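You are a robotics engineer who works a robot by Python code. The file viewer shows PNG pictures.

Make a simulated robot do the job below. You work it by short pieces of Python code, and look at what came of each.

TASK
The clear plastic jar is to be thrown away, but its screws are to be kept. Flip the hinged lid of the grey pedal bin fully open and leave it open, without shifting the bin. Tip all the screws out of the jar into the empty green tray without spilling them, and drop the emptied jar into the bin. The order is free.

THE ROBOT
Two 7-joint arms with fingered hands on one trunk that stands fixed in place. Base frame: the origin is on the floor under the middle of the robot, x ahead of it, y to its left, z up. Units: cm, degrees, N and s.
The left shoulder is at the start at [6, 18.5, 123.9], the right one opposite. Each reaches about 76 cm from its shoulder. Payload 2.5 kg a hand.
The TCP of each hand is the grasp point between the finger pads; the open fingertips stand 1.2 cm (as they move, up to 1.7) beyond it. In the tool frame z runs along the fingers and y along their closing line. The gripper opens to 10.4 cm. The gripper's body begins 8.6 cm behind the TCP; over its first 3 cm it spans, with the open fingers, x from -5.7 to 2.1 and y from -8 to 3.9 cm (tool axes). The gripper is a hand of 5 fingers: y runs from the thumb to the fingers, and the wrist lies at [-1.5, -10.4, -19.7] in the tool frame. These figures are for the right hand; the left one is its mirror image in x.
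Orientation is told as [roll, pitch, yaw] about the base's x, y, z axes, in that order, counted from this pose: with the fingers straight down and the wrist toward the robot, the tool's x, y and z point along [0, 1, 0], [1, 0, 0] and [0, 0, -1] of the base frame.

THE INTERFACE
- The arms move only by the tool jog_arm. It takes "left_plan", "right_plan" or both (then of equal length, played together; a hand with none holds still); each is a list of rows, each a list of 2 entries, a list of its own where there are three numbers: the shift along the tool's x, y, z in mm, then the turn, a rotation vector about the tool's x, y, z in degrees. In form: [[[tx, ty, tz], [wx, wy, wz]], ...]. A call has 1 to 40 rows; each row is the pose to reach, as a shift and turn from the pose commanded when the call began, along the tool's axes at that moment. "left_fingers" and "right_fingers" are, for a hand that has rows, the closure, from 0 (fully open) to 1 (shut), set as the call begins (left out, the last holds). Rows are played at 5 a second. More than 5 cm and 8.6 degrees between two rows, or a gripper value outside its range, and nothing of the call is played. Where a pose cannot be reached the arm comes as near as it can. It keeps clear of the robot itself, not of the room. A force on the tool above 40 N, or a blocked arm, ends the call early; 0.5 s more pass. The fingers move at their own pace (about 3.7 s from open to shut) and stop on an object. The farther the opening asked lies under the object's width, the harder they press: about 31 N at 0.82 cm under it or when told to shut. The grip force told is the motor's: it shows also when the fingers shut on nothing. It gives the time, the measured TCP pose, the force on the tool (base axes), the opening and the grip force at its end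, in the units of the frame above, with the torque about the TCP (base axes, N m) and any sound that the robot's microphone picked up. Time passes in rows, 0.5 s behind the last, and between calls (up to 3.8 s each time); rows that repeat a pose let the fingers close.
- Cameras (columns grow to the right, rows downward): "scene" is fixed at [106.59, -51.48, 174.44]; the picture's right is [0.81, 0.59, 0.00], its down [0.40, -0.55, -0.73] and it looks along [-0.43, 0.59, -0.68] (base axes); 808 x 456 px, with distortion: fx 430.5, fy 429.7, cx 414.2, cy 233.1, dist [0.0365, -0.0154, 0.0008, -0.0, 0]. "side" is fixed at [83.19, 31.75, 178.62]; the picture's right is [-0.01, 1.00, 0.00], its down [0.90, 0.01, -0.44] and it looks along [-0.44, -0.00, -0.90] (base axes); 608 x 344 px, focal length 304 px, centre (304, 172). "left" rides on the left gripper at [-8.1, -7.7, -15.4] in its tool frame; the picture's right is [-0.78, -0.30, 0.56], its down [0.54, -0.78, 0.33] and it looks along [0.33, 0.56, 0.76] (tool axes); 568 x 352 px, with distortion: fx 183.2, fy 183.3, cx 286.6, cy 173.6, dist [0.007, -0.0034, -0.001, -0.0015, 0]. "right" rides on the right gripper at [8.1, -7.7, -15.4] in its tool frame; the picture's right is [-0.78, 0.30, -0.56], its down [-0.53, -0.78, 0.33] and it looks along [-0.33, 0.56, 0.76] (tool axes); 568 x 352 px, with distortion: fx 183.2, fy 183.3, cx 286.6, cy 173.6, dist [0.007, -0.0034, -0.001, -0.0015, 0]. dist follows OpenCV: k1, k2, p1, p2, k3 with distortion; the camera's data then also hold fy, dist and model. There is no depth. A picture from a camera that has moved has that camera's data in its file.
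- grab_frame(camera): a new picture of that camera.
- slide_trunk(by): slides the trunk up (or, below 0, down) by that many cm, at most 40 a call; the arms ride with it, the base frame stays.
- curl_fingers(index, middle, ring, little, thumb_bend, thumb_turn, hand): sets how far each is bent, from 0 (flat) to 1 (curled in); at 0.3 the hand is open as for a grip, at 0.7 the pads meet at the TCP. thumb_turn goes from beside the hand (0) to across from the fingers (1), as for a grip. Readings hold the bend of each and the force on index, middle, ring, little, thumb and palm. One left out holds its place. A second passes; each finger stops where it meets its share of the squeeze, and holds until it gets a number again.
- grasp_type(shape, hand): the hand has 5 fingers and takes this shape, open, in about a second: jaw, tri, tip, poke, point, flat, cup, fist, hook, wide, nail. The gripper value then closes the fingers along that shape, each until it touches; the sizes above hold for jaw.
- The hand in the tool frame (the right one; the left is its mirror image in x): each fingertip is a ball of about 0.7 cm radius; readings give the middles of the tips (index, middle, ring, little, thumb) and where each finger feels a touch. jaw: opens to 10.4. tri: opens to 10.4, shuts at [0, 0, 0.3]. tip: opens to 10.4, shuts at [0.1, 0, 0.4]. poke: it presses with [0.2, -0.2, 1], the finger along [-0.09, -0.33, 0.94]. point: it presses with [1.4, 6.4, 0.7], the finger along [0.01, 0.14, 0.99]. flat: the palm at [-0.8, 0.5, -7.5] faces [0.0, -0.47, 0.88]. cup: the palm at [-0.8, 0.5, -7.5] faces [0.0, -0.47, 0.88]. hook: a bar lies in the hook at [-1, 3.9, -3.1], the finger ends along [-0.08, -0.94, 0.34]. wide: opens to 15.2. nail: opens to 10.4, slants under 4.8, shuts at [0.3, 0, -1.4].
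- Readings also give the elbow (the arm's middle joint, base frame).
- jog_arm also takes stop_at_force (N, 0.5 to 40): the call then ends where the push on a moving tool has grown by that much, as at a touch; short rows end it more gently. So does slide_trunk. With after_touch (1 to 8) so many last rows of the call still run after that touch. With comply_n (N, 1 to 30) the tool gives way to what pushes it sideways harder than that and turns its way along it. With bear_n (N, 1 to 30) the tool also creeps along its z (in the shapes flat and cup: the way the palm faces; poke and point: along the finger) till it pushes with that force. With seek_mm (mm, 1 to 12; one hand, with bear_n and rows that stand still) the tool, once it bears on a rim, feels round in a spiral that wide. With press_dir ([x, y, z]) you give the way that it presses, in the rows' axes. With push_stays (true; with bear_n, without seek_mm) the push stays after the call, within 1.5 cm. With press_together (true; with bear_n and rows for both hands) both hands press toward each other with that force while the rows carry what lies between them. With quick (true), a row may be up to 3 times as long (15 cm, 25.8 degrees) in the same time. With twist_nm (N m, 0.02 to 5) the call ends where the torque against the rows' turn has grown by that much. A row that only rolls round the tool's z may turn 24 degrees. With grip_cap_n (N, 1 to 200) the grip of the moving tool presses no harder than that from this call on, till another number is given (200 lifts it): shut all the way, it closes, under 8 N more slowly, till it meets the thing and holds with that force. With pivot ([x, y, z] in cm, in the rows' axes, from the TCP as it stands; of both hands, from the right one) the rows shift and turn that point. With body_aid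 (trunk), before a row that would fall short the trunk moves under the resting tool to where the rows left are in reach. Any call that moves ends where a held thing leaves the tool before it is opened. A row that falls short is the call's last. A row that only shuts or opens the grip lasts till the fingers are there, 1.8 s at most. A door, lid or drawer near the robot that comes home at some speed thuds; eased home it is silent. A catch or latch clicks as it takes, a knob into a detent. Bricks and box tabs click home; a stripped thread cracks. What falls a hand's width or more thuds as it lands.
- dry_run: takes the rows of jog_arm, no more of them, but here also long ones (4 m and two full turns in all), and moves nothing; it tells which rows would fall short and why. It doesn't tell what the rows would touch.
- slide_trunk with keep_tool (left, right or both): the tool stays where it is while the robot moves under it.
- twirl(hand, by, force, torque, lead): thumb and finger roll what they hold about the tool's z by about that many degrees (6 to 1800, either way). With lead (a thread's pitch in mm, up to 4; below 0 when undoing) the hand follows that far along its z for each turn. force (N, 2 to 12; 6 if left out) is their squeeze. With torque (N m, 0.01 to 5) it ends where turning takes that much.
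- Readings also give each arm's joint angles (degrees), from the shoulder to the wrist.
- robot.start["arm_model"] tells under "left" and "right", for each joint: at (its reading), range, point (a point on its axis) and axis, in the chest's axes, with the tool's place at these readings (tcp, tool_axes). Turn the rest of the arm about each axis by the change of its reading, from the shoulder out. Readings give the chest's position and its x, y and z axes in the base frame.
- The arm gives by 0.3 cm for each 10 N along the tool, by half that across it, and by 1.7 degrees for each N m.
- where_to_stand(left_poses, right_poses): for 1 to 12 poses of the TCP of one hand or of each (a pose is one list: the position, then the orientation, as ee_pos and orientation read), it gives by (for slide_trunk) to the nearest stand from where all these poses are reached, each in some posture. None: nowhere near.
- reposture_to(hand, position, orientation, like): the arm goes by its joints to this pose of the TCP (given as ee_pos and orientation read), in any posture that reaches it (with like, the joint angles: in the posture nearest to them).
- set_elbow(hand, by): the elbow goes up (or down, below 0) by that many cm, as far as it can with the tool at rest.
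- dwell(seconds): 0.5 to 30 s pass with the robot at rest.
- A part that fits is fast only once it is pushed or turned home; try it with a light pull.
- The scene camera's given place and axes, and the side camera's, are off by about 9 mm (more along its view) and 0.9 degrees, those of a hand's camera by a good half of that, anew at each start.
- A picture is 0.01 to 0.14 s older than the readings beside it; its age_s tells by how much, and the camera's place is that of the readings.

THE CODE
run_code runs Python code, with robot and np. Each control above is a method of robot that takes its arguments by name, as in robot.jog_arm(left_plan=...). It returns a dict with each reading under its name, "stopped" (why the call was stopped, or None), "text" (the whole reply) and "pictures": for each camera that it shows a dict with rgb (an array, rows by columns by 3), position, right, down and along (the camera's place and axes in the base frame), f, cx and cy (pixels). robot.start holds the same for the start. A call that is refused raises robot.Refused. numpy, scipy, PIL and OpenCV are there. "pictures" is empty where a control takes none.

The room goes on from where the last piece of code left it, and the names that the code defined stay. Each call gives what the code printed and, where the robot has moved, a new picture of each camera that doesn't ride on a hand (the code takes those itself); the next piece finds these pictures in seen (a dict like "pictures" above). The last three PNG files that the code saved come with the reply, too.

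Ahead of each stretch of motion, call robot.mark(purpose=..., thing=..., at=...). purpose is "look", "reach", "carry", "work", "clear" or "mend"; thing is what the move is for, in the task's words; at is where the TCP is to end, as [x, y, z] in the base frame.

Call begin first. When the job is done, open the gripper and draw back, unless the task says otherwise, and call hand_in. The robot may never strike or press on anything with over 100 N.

Request:
begin()

```text
The code runs in /workdir/runs/start0.
time: 0.0
left_ee_pos: [29.5, 44.12, 127.39]
left_orientation: [0.0, 0.0, 0.0]
left_ft_force: [-0.3, 0.3, -0.3]
left_wrist_torque: [-0.02, 0.0, 0.03]
left_grip_width: 10.38
left_grip_force: 0.0
left_shape: jaw
left_bend: [0.3, 0.3, 0.3, 0.3, 0.3, 0.97]
left_finger forces: [0.1, 0.1, 0.0, 0.0, 0.0, 0.1]
left_fingertips: [[-0.56, 5.8, 0.24], [1.1, 5.91, 0.5], [2.81, 5.99, -0.01], [4.3, 5.72, -1.89], [-0.03, -5.96, 0.16]]
left_joint angles: [-5.8, 87.1, 67.9, 96.7, 90.8, -115.2, 4.4]
left_elbow: [6.65, 45.72, 124.0]
right_ee_pos: [53.18, 3.11, 127.02]
right_orientation: [0.0, 0.0, 0.1]
right_ft_force: [0.1, 0.1, -0.4]
right_wrist_torque: [-0.04, -0.02, 0.02]
right_grip_width: 10.36
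right_grip_force: 0.0
right_shape: jaw
right_bend: [0.3, 0.3, 0.3, 0.3, 0.3, 0.97]
right_finger forces: [0.0, 0.0, 0.0, 0.1, 0.0, 0.0]
right_fingertips: [[0.54, 5.85, 0.3], [-1.14, 5.89, 0.38], [-2.75, 5.89, -0.04], [-4.31, 5.68, -1.87], [0.08, -5.92, 0.15]]
right_joint angles: [120.0, 4.9, -86.3, 61.2, -97.6, 89.4, -123.8]
right_elbow: [29.54, -19.13, 137.46]
trunk travel left (down, up): [-63.4, 30.6]
chest position: [-0.03, -0.04, 123.79]
chest axes: [[1.0, 0.0, 0.0], [0.0, 1.0, 0.0], [0.0, 0.0, 1.0]]
at 0 s; pictures: scene, side
```

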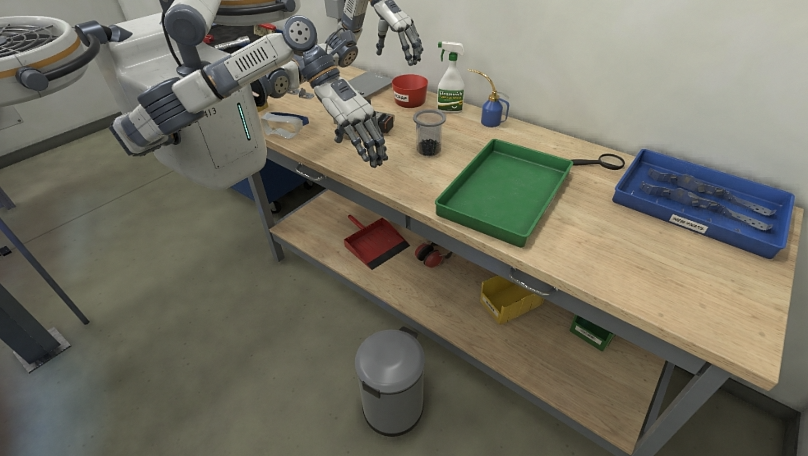

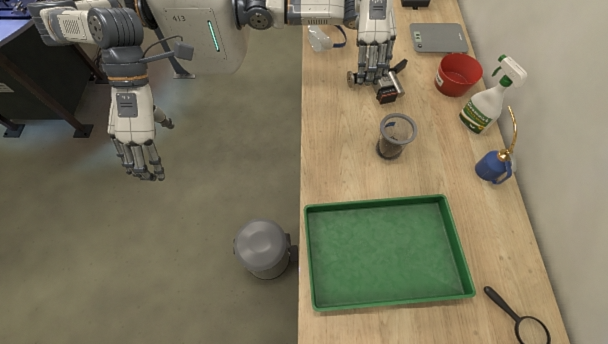

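```python
import numpy as np, cv2, json
from PIL import Image
print(robot.start.keys())
for k,v in robot.start.items():
    if k not in('pictures','text'): print(k,v)
P={}
for c in ['scene','side','left','right']:
    r=robot.grab_frame(camera=c)
    p=r['pictures'][c]; P[c]=p
    print(c,{k:v for k,v in p.items() if k!='rgb'})
def save(p,name,box=None,s=3):
    im=Image.fromarray(np.asarray(p['rgb']).astype(np.uint8))
    if box: im=im.crop(box)
    im=im.resize((int(im.width*s),int(im.height*s)),Image.BICUBIC); im.save(name)
save(P['scene'],'a.png',None,2)
save(P['left'],'b.png',None,2)
save(P['right'],'c.png',None,2)
```

```text
dict_keys(['stopped', 'text', 'time', 'left_ee_pos', 'left_orientation', 'left_ft_force', 'left_wrist_torque', 'left_grip_width', 'left_grip_force', 'left_shape', 'left_bend', 'left_finger forces', 'left_fingertips', 'left_joint angles', 'left_elbow', 'right_ee_pos', 'right_orientation', 'right_ft_force', 'right_wrist_torque', 'right_grip_width', 'right_grip_force', 'right_shape', 'right_bend', 'right_finger forces', 'right_fingertips', 'right_joint angles', 'right_elbow', 'trunk travel left (down, up)', 'chest position', 'chest axes', 'pictures', 'arm_model'])
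stopped None
time 0.0
left_ee_pos [29.5, 44.12, 127.39]
left_orientation [0.0, 0.0, 0.0]
left_ft_force [-0.3, 0.3, -0.3]
left_wrist_torque [-0.02, 0.0, 0.03]
left_grip_width 10.38
left_grip_force 0.0
left_shape jaw
left_bend [0.3, 0.3, 0.3, 0.3, 0.3, 0.97]
left_finger forces [0.1, 0.1, 0.0, 0.0, 0.0, 0.1]
left_fingertips [[-0.56, 5.8, 0.24], [1.1, 5.91, 0.5], [2.81, 5.99, -0.01], [4.3, 5.72, -1.89], [-0.03, -5.96, 0.16]]
left_joint angles [-5.8, 87.1, 67.9, 96.7, 90.8, -115.2, 4.4]
left_elbow [6.65, 45.72, 124.0]
right_ee_pos [53.18, 3.11, 127.02]
right_orientation [0.0, 0.0, 0.1]
right_ft_force [0.1, 0.1, -0.4]
right_wrist_torque [-0.04, -0.02, 0.02]
right_grip_width 10.36
right_grip_force 0.0
right_shape jaw
right_bend [0.3, 0.3, 0.3, 0.3, 0.3, 0.97]
right_finger forces [0.0, 0.0, 0.0, 0.1, 0.0, 0.0]
right_fingertips [[0.54, 5.85, 0.3], [-1.14, 5.89, 0.38], [-2.75, 5.89, -0.04], [-4.31, 5.68, -1.87], [0.08, -5.92, 0.15]]
right_joint angles [120.0, 4.9, -86.3, 61.2, -97.6, 89.4, -123.8]
right_elbow [29.54, -19.13, 137.46]
trunk travel left (down, up) [-63.4, 30.6]
chest position [-0.03, -0.04, 123.79]
chest axes [[1.0, 0.0, 0.0], [0.0, 1.0, 0.0], [0.0, 0.0, 1.0]]
arm_model {'left': {'at': [-5.76, 87.06, 67.88, 96.71, 90.8, -115.17, 4.39], 'range': [[-66.0, 170.0], [-23.0, 147.0], [-147.0, 147.0], [2.0, 144.0], [-164.0, 164.0], [-115.0, 115.0], [-172.0, 172.0]], 'point': [[6.0, 12.62, 0.0], [6.0, 18.5, 0.0], [5.96, 26.59, -0.41], [6.8, 45.56, 0.39], [10.76, 46.98, 7.84], [18.98, 45.75, 23.44], [22.29, 45.75, 19.05]], 'axis': [[0.0, -1.0, 0.0], [0.995, 0.0, -0.1003], [0.0051, -0.9987, 0.0511], [0.884, -0.0193, -0.467], [-0.4648, 0.0694, -0.8827], [-0.0618, -0.997, -0.0459], [-0.6017, 0.0006, 0.7987]], 'slides': [False, False, False, False, False, False, False], 'tcp': [29.42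, 44.24, 3.72], 'tool_axes': [[0.0007, 1.0, -0.0002], [1.0, -0.0007, -0.0001], [-0.0001, -0.0002, -1.0]]}, 'right': {'at': [119.96, 4.9, -86.26, 61.22, -97.65, 89.38, -123.82], 'range': [[-66.0, 170.0], [-23.0, 147.0], [-147.0, 147.0], [2.0, 144.0], [-164.0, 164.0], [-115.0, 115.0], [-172.0, 172.0]], 'point': [[6.0, -12.62, 0.0], [6.0, -18.5, 0.0], [12.99, -19.19, 4.03], [29.39, -18.82, 13.63], [34.62, -13.02, 17.13], [42.61, 1.66, 22.9], [45.91, 1.66, 18.5]], 'axis': [[0.0, -1.0, 0.0], [0.4995, 0.0, -0.8663], [0.8632, -0.0854, 0.4976], [-0.5032, -0.0649, 0.8617], [0.4517, 0.8303, 0.3264], [-0.6632, 0.5572, -0.4997], [0.6016, -0.0004, -0.7988]], 'slides': [False, False, False, False, False, False, False], 'tcp': [53.05, 3.16, 3.17], 'tool_axes': [[0.0008, 1.0, 0.0002], [1.0, -0.0008, -0.0003], [-0.0003, 0.0002, -1.0]]}}
scene {'position': array([106.59, -51.48, 174.44]), 'right': array([0.807 , 0.5906, 0.    ]), 'down': array([ 0.4019, -0.5492, -0.7327]), 'along': array([-0.4327,  0.5913, -0.6806]), 'f': 430.5, 'cx': 414.2, 'cy': 233.1, 'fy': 429.7, 'dist': array([ 0.0365, -0.0154,  0.0008, -0.    ,  0.    ]), 'model': 'radial', 'age_s': 0.115}
side {'position': array([ 83.19,  31.75, 178.62]), 'right': array([-0.0057,  1.    ,  0.    ]), 'down': array([ 0.8973,  0.0051, -0.4415]), 'along': array([-0.4415, -0.0025, -0.8973]), 'f': 303.5, 'cx': 304.0, 'cy': 172.0, 'age_s': 0.08}
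left {'position': array([ 21.69,  36.13, 142.93]), 'right': array([-0.2967, -0.7756, -0.5571]), 'down': array([-0.777 ,  0.5352, -0.3314]), 'along': array([ 0.5551,  0.3346, -0.7615]), 'f': 183.2, 'cx': 286.6, 'cy': 173.6, 'fy': 183.3, 'dist': array([ 0.007 , -0.0034, -0.001 , -0.0015,  0.    ]), 'model': 'radial', 'age_s': 0.039}
right {'position': array([ 45.26,  11.19, 142.48]), 'right': array([ 0.2952, -0.7767,  0.5565]), 'down': array([-0.7776, -0.5337, -0.3324]), 'along': array([ 0.5552, -0.3346, -0.7615]), 'f': 183.2, 'cx': 286.6, 'cy': 173.6, 'fy': 183.3, 'dist': array([ 0.007 , -0.0034, -0.001 , -0.0015,  0.    ]), 'model': 'radial', 'age_s': 0.048}
at 0 s; pictures: a.png, b.png, c.png
```

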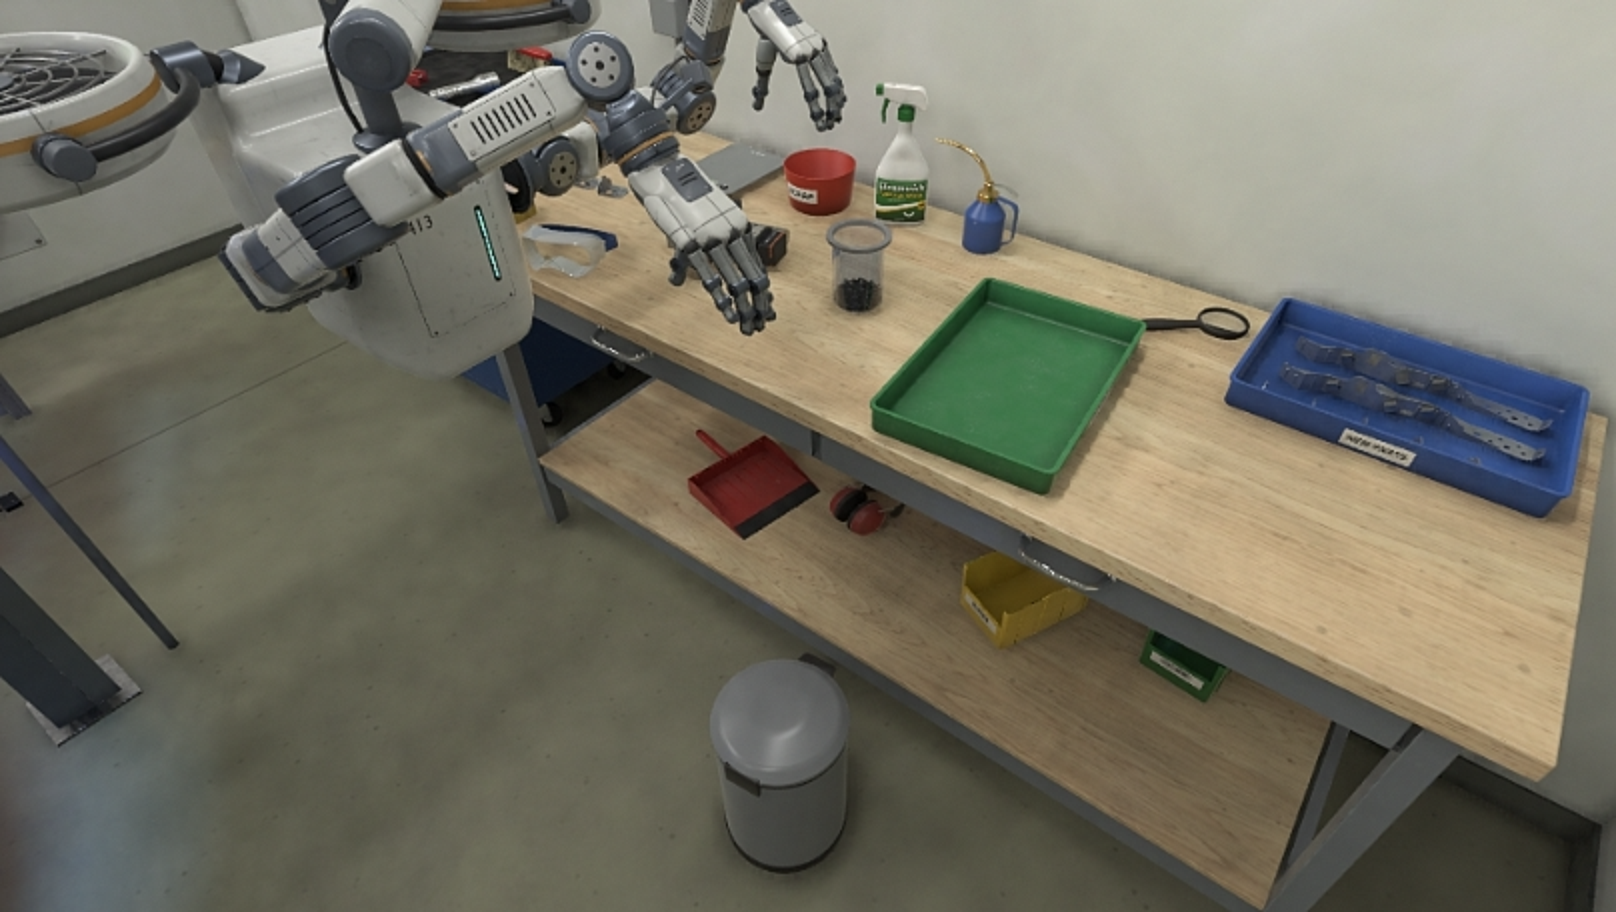

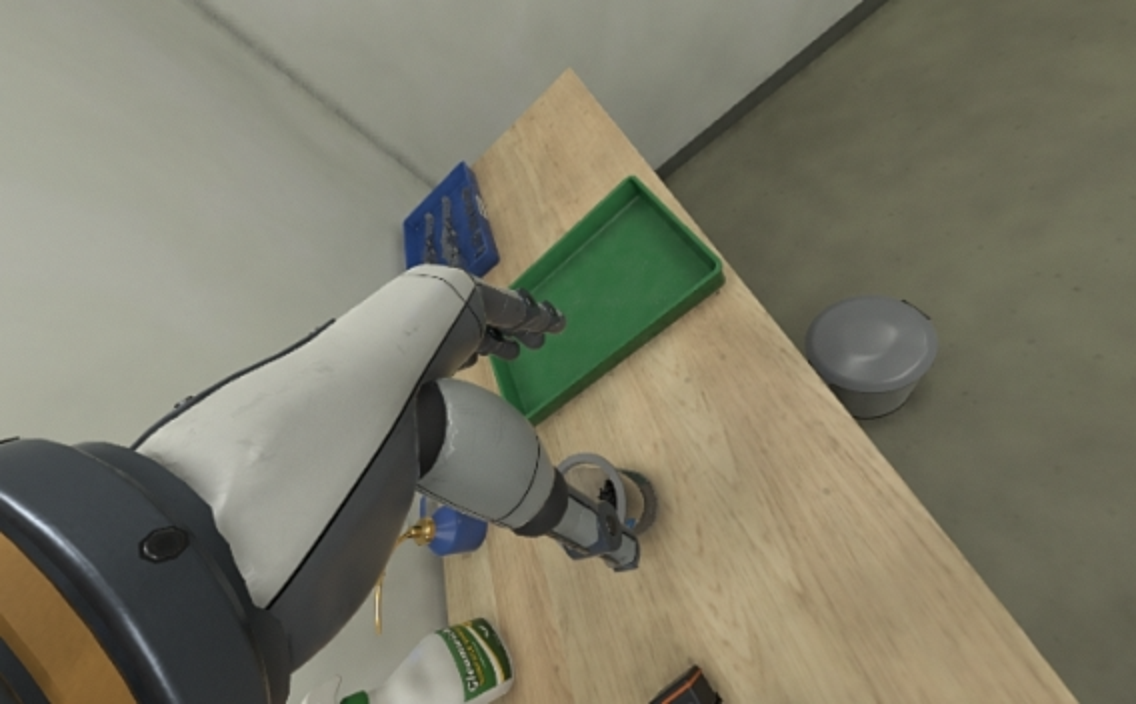

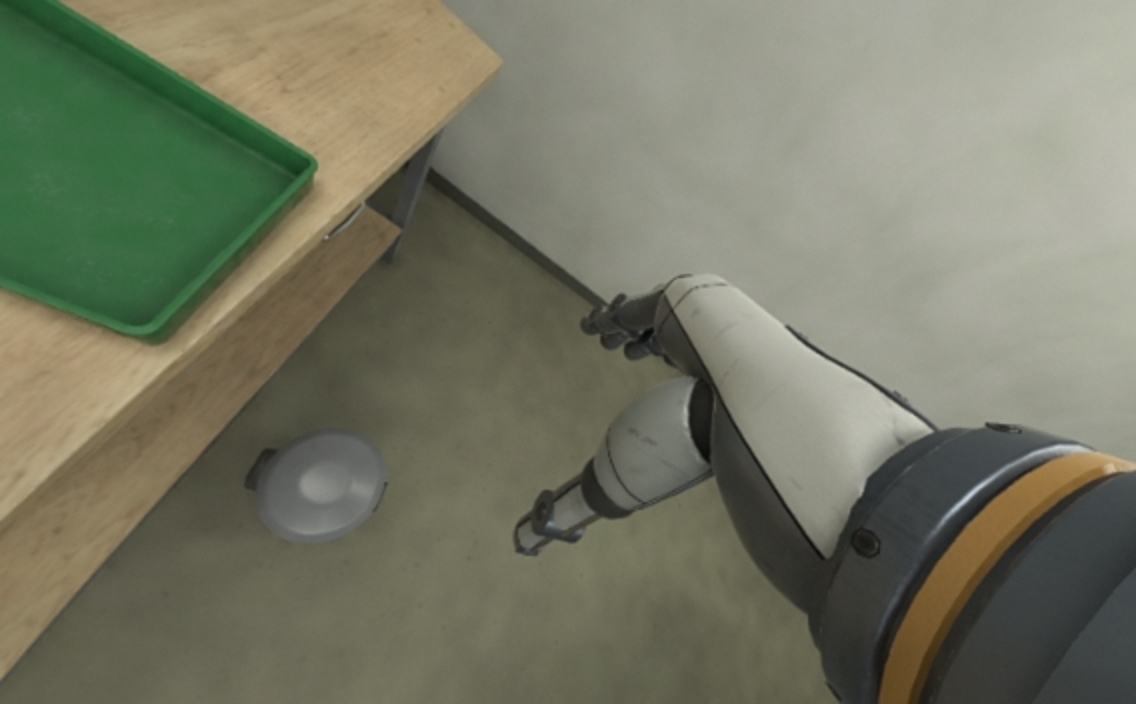

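```python
from PIL import ImageDraw
def crop(p,box,s,grid=10):
    im=Image.fromarray(np.asarray(p['rgb']).astype(np.uint8)).crop(box)
    im=im.resize((int(im.width*s),int(im.height*s)),Image.BICUBIC)
    d=ImageDraw.Draw(im)
    for u in range((box[0]//grid+1)*grid,box[2],grid):
        x=(u-box[0]+.5)*s; d.line([(x,0),(x,6)],fill=(255,255,0)); d.text((x-8,8),str(u),fill=(255,255,0))
    for v in range((box[1]//grid+1)*grid,box[3],grid):
        y=(v-box[1]+.5)*s; d.line([(0,y),(6,y)],fill=(255,255,0)); d.text((8,y-5),str(v),fill=(255,255,0))
    return im
def avg(cam,n=6):
    a=[];
    for i in range(n):
        p=robot.grab_frame(camera=cam)['pictures'][cam]; a.append(np.asarray(p['rgb']).astype(float))
    p=dict(p); p['rgb']=np.mean(a,0); return p
def hcat(ims):
    W=sum(i.width for i in ims);H=max(i.height for i in ims);o=Image.new('RGB',(W,H));x=0
    for i in ims:o.paste(i,(x,0));x+=i.width
    return o
P={c:avg(c) for c in P}
hcat([crop(P['scene'],(345,315,435,445),7),crop(P['side'],(225,205,310,290),9)]).save('a.png')
hcat([crop(P['left'],(395,135,480,220),9),crop(P['right'],(115,200,205,285),9)]).save('b.png')
hcat([crop(P['scene'],(400,100,460,165),9),crop(P['side'],(365,100,425,170),9),crop(P['left'],(270,215,340,295),8)]).save('c.png')
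```

```text
at 0 s; pictures: a.png, b.png, c.png
```

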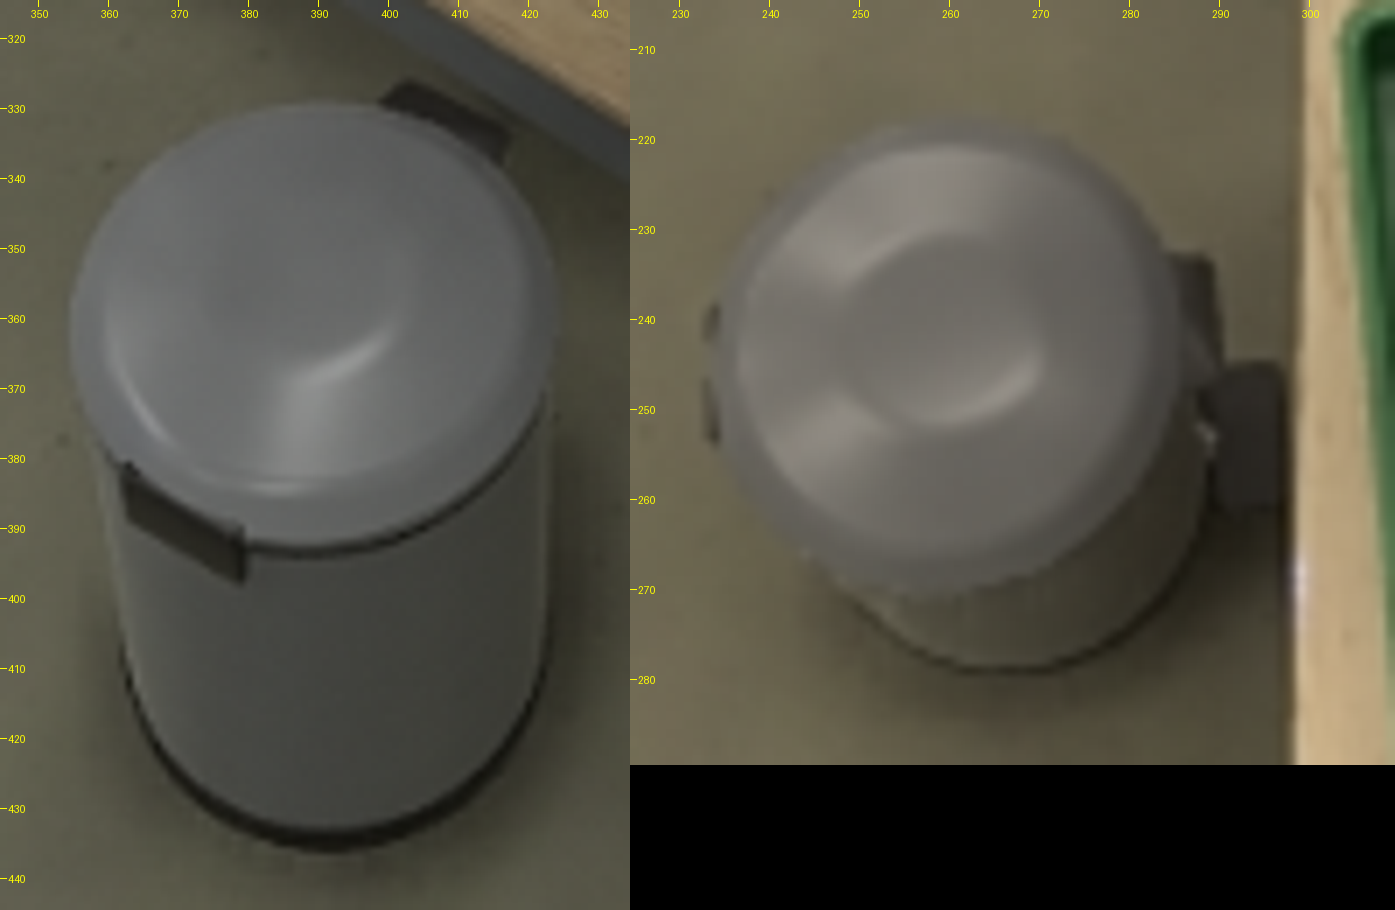

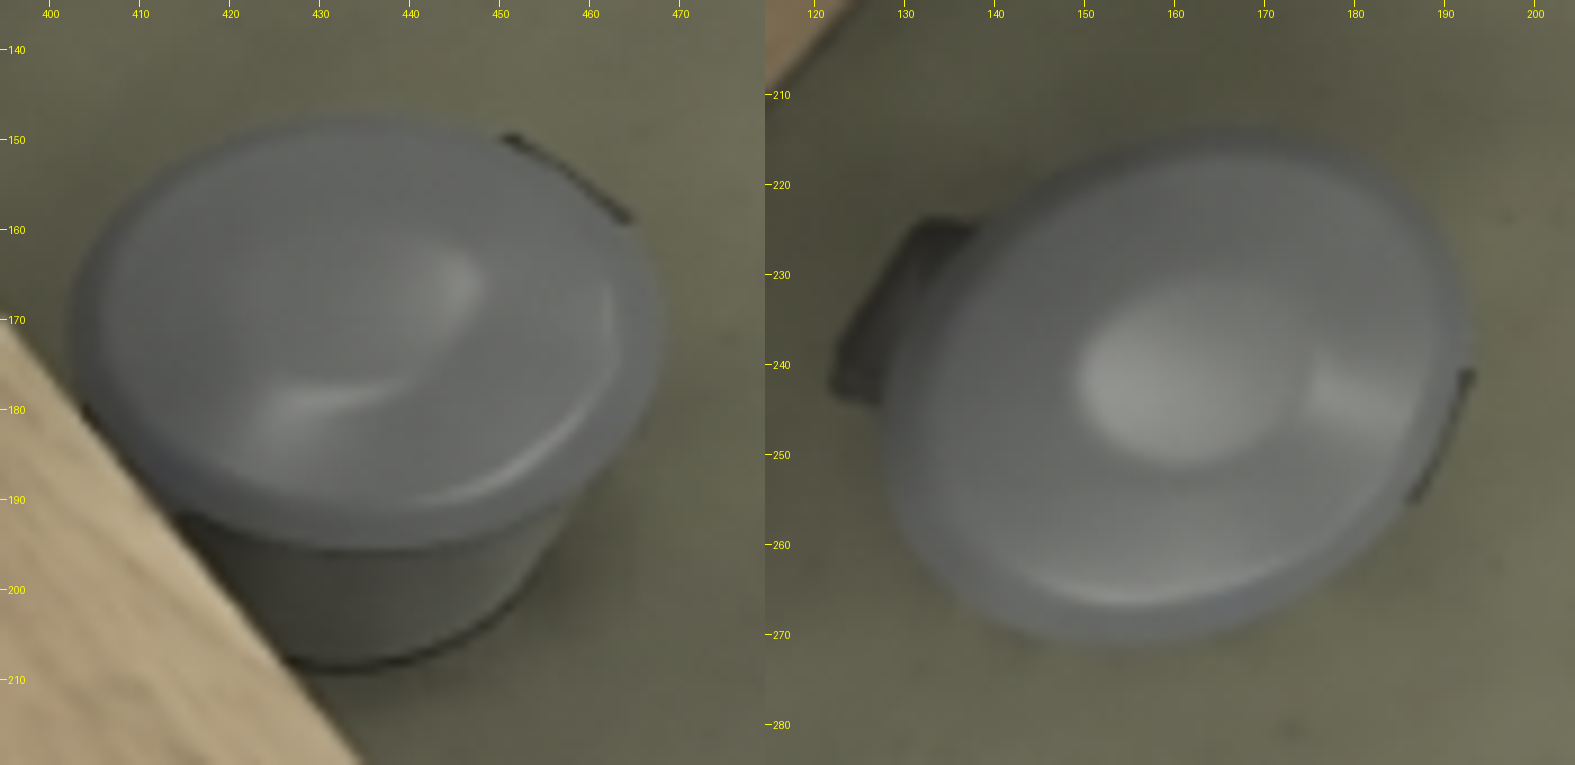

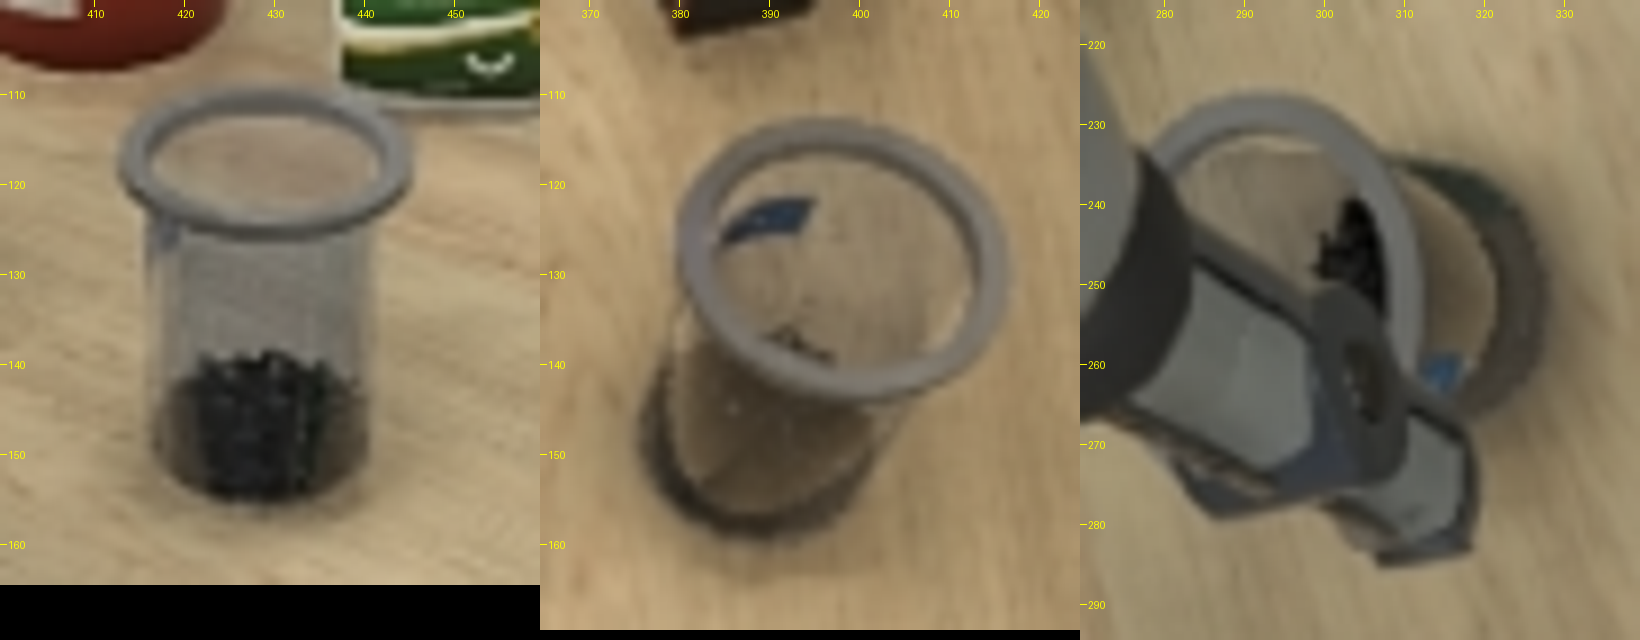

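```python
from scipy.spatial.transform import Rotation as Rot
from scipy.optimize import least_squares
def KD(p):
    K=np.array([[p['f'],0,p['cx']],[0,p.get('fy',p['f']),p['cy']],[0,0,1.]]); D=np.array(p.get('dist',np.zeros(5)),float); return K,D
def Rc(p): return np.array([p['right'],p['down'],p['along']],float)
def ray(p,uv):
    K,D=KD(p); n=cv2.undistortPoints(np.array([[uv]],float),K,D)[0,0]
    d=Rc(p).T@np.array([n[0],n[1],1]); return np.array(p['position'],float),d/np.linalg.norm(d)
def proj(p,X):
    X=np.atleast_2d(np.array(X,float)); K,D=KD(p); Y=(X-p['position'])@Rc(p).T
    return cv2.projectPoints(Y,np.zeros(3),np.zeros(3),K,D)[0][:,0]
def tri(obs):
    A=np.zeros((3,3));b=np.zeros(3)
    for p,uv in obs:
        o,d=ray(p,uv);M=np.eye(3)-np.outer(d,d);A+=M;b+=M@o
    X=np.linalg.solve(A,b); return X.round(2),[ (proj(p,X)[0]-uv).round(1).tolist() for p,uv in obs]
def onz(p,uv,z):
    o,d=ray(p,uv); return (o+d*(z-o[2])/d[2]).round(2)
S,D_,L,R=P['scene'],P['side'],P['left'],P['right']
print('jar rim',tri([(S,(429,117.3)),(D_,(398,128.3))]))
print('jar bot',tri([(S,(428.6,147.5)),(D_,(389,147))]))
print('lid top',tri([(S,(388.5,355)),(D_,(259,241)),(L,(435,169)),(R,(162,240.5))]))
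print('tab1 (-x)',tri([(S,(402.5,326.3)),(D_,(289,233.3)),(R,(121.7,243))]))
print('tab2 (+x)',tri([(S,(417.5,333.7)),(R,(131.7,223.7))]))
print('hinge1 (-x)',tri([(S,(362,381)),(D_,(233.5,238.5)),(L,(464.5,159)),(R,(186.5,255))]))
print('hinge2 (+x)',tri([(S,(379,390.5)),(D_,(233.5,253.5)),(L,(451,149.7)),(R,(192.5,241))]))
hcat([crop(S,(425,130,585,255),6)]).save('a.png')
hcat([crop(D_,(295,185,485,320),6)]).save('b.png')
hcat([crop(L,(235,25,375,220),5),crop(R,(0,0,260,190),4)]).save('c.png')
```

```text
jar rim (array([ 31.85,  59.2 , 103.94]), [[0.1, 0.1], [-0.0, -0.2]])
jar bot (array([31.41, 59.67, 91.98]), [[-0.5, -0.3], [0.2, 0.6]])
lid top (array([50.55, 10.29, 38.97]), [[1.0, -1.2], [-1.2, 1.1], [-1.6, 0.7], [0.4, 2.0]])
tab1 (-x) (array([45.3 , 24.07, 34.89]), [[-0.9, 0.4], [-0.6, -0.0], [-1.1, -1.1]])
tab2 (+x) (array([52.71, 24.83, 35.96]), [[0.9, -0.2], [0.2, 0.8]])
hinge1 (-x) (array([48.91, -1.97, 36.97]), [[1.5, -0.7], [-1.0, 0.9], [-0.4, 0.2], [-0.5, 1.7]])
hinge2 (+x) (array([55.59, -1.17, 36.7 ]), [[1.2, -0.7], [-0.7, 0.5], [-0.5, 0.4], [0.1, 1.1]])
at 0 s; pictures: a.png, b.png, c.png
```

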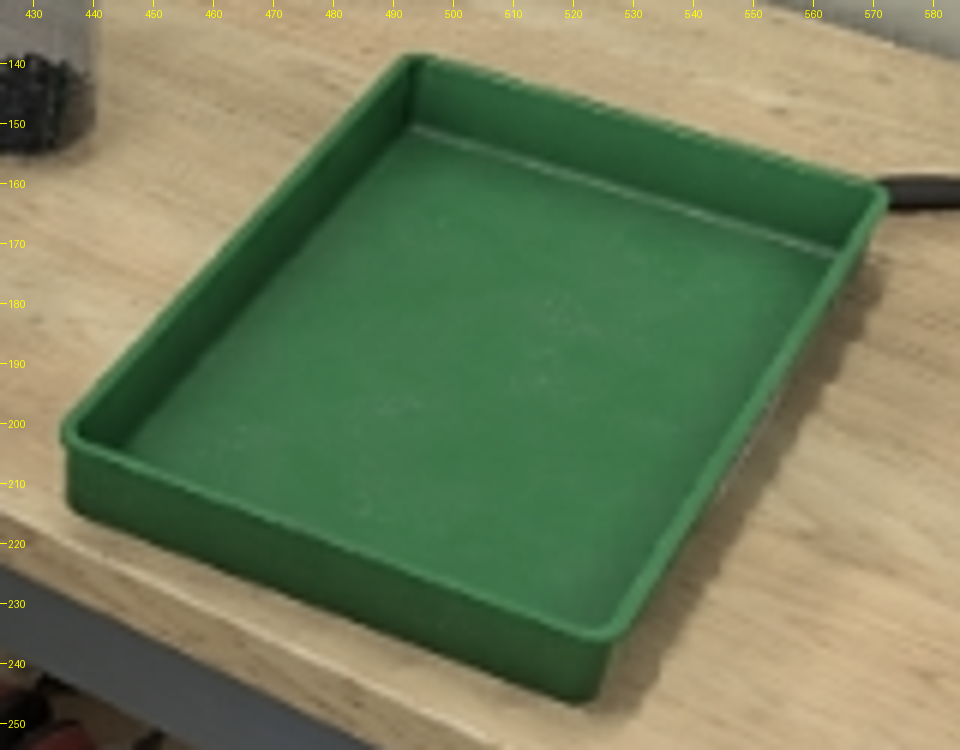

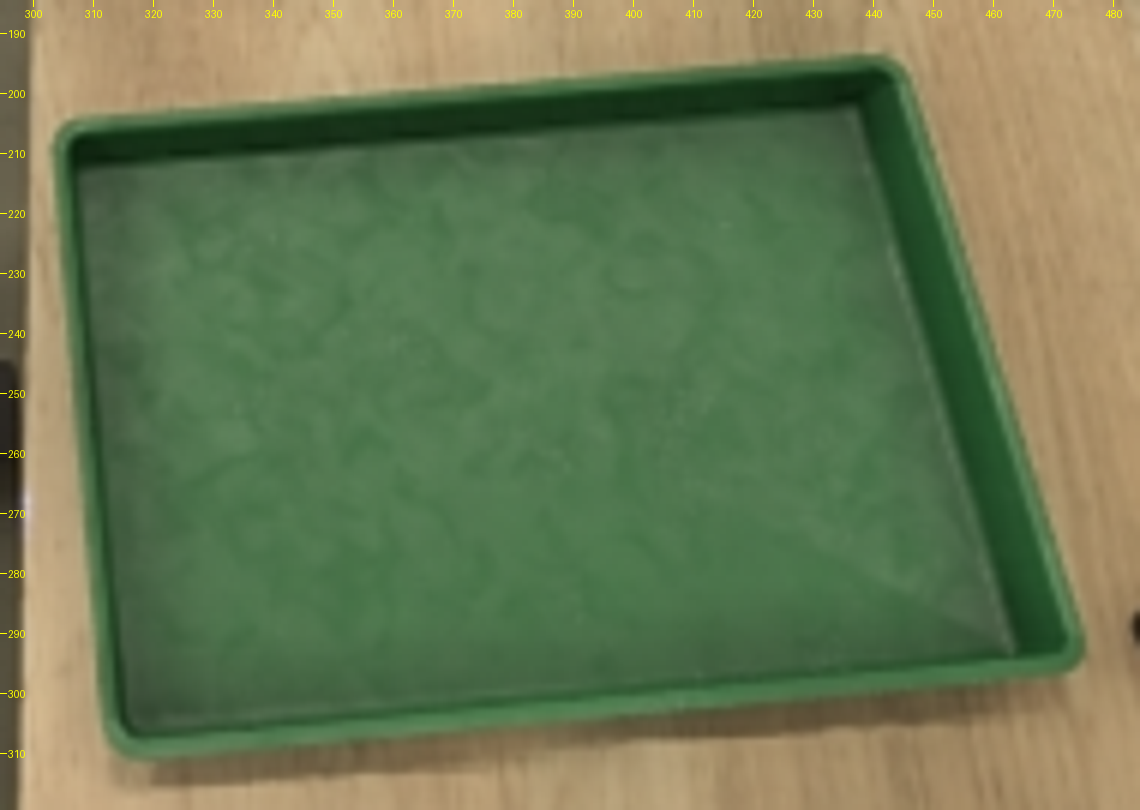

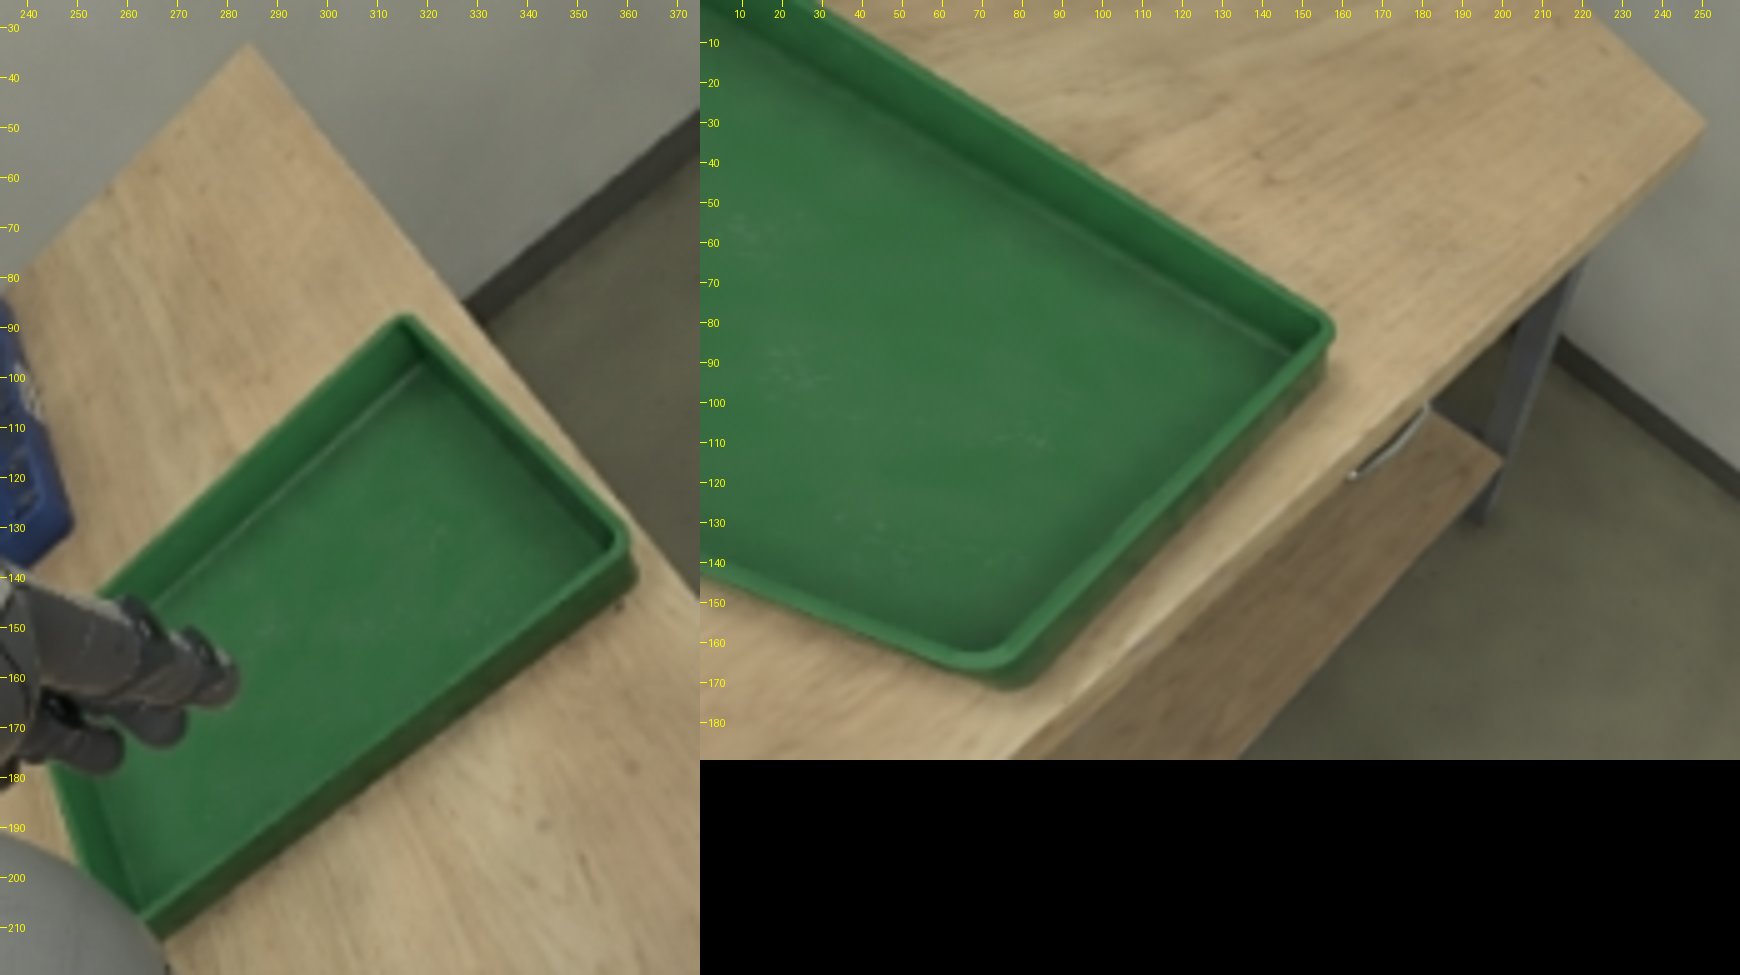

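```python
R0=np.array([[0,1,0],[1,0,0],[0,0,-1.]]).T
def Rof(o): return Rot.from_euler('xyz',o,degrees=True).as_matrix()@R0
def oof(Rm): return Rot.from_matrix(Rm@R0.T).as_euler('xyz',degrees=True)
st=robot.start
def tips(st,h): return np.array(st[h+'_ee_pos'])+np.array(st[h+'_fingertips'])@Rof(st[h+'_orientation']).T
def over(p,box,s,pts=None,lines=None):
    im=crop(p,box,s); d=ImageDraw.Draw(im)
    f=lambda X:[((u-box[0]+.5)*s,(v-box[1]+.5)*s) for u,v in proj(p,X)]
    if pts is not None:
        for x,y in f(pts): d.ellipse([x-2,y-2,x+2,y+2],fill=(255,0,0))
    for l in (lines or []): d.line(f(l),fill=(0,255,255))
    return im
tr,tl=tips(st,'right'),tips(st,'left')
print(proj(S,tr),proj(D_,tr),proj(S,tl),proj(D_,tl),proj(L,tl),proj(R,tr))
hcat([over(S,(325,115,400,180),10,tr),over(D_,(110,110,185,190),10,tr)]).save('a.png')
hcat([over(S,(365,25,435,75),10,tl),over(D_,(340,45,410,100),10,tl),crop(S,(755,360,795,400),8)]).save('b.png')
hcat([over(L,(230,130,340,300),6,tl),over(R,(240,130,350,300),6,tr)]).save('c.png')
```

```text
[[384.94516803 160.64436434]
 [379.74478655 164.89704006]
 [374.33496428 166.85870074]
 [367.54212431 162.15626863]
 [339.7271169  142.53038997]] [[155.96518137 177.77780411]
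 [147.22296715 178.11741601]
 [137.61978167 177.13976583]
 [124.44341851 171.79873932]
 [165.96955594 125.58589976]] [[409.12075363  65.90362102]
 [413.00963809  65.01268143]
 [416.85760395  61.28564082]
 [419.23922235  52.56001402]
 [377.45279208  55.36438701]] [[358.49174597  80.95866467]
 [365.80932486  82.20061647]
 [374.01429048  80.87854341]
 [382.61705474  73.74924709]
 [357.1420567   43.03280378]] [[278.20920675 162.21939905]
 [269.08866124 169.75139262]
 [256.28356386 175.21640235]
 [237.07538145 178.49133044]
 [310.22664019 267.600487  ]] [[296.04188259 161.61119909]
 [305.99176082 169.10094424]
 [317.6070087  174.84942366]
 [336.9993928  178.10210366]
 [264.59455151 266.11007672]]
at 0 s; pictures: a.png, b.png, c.png
```

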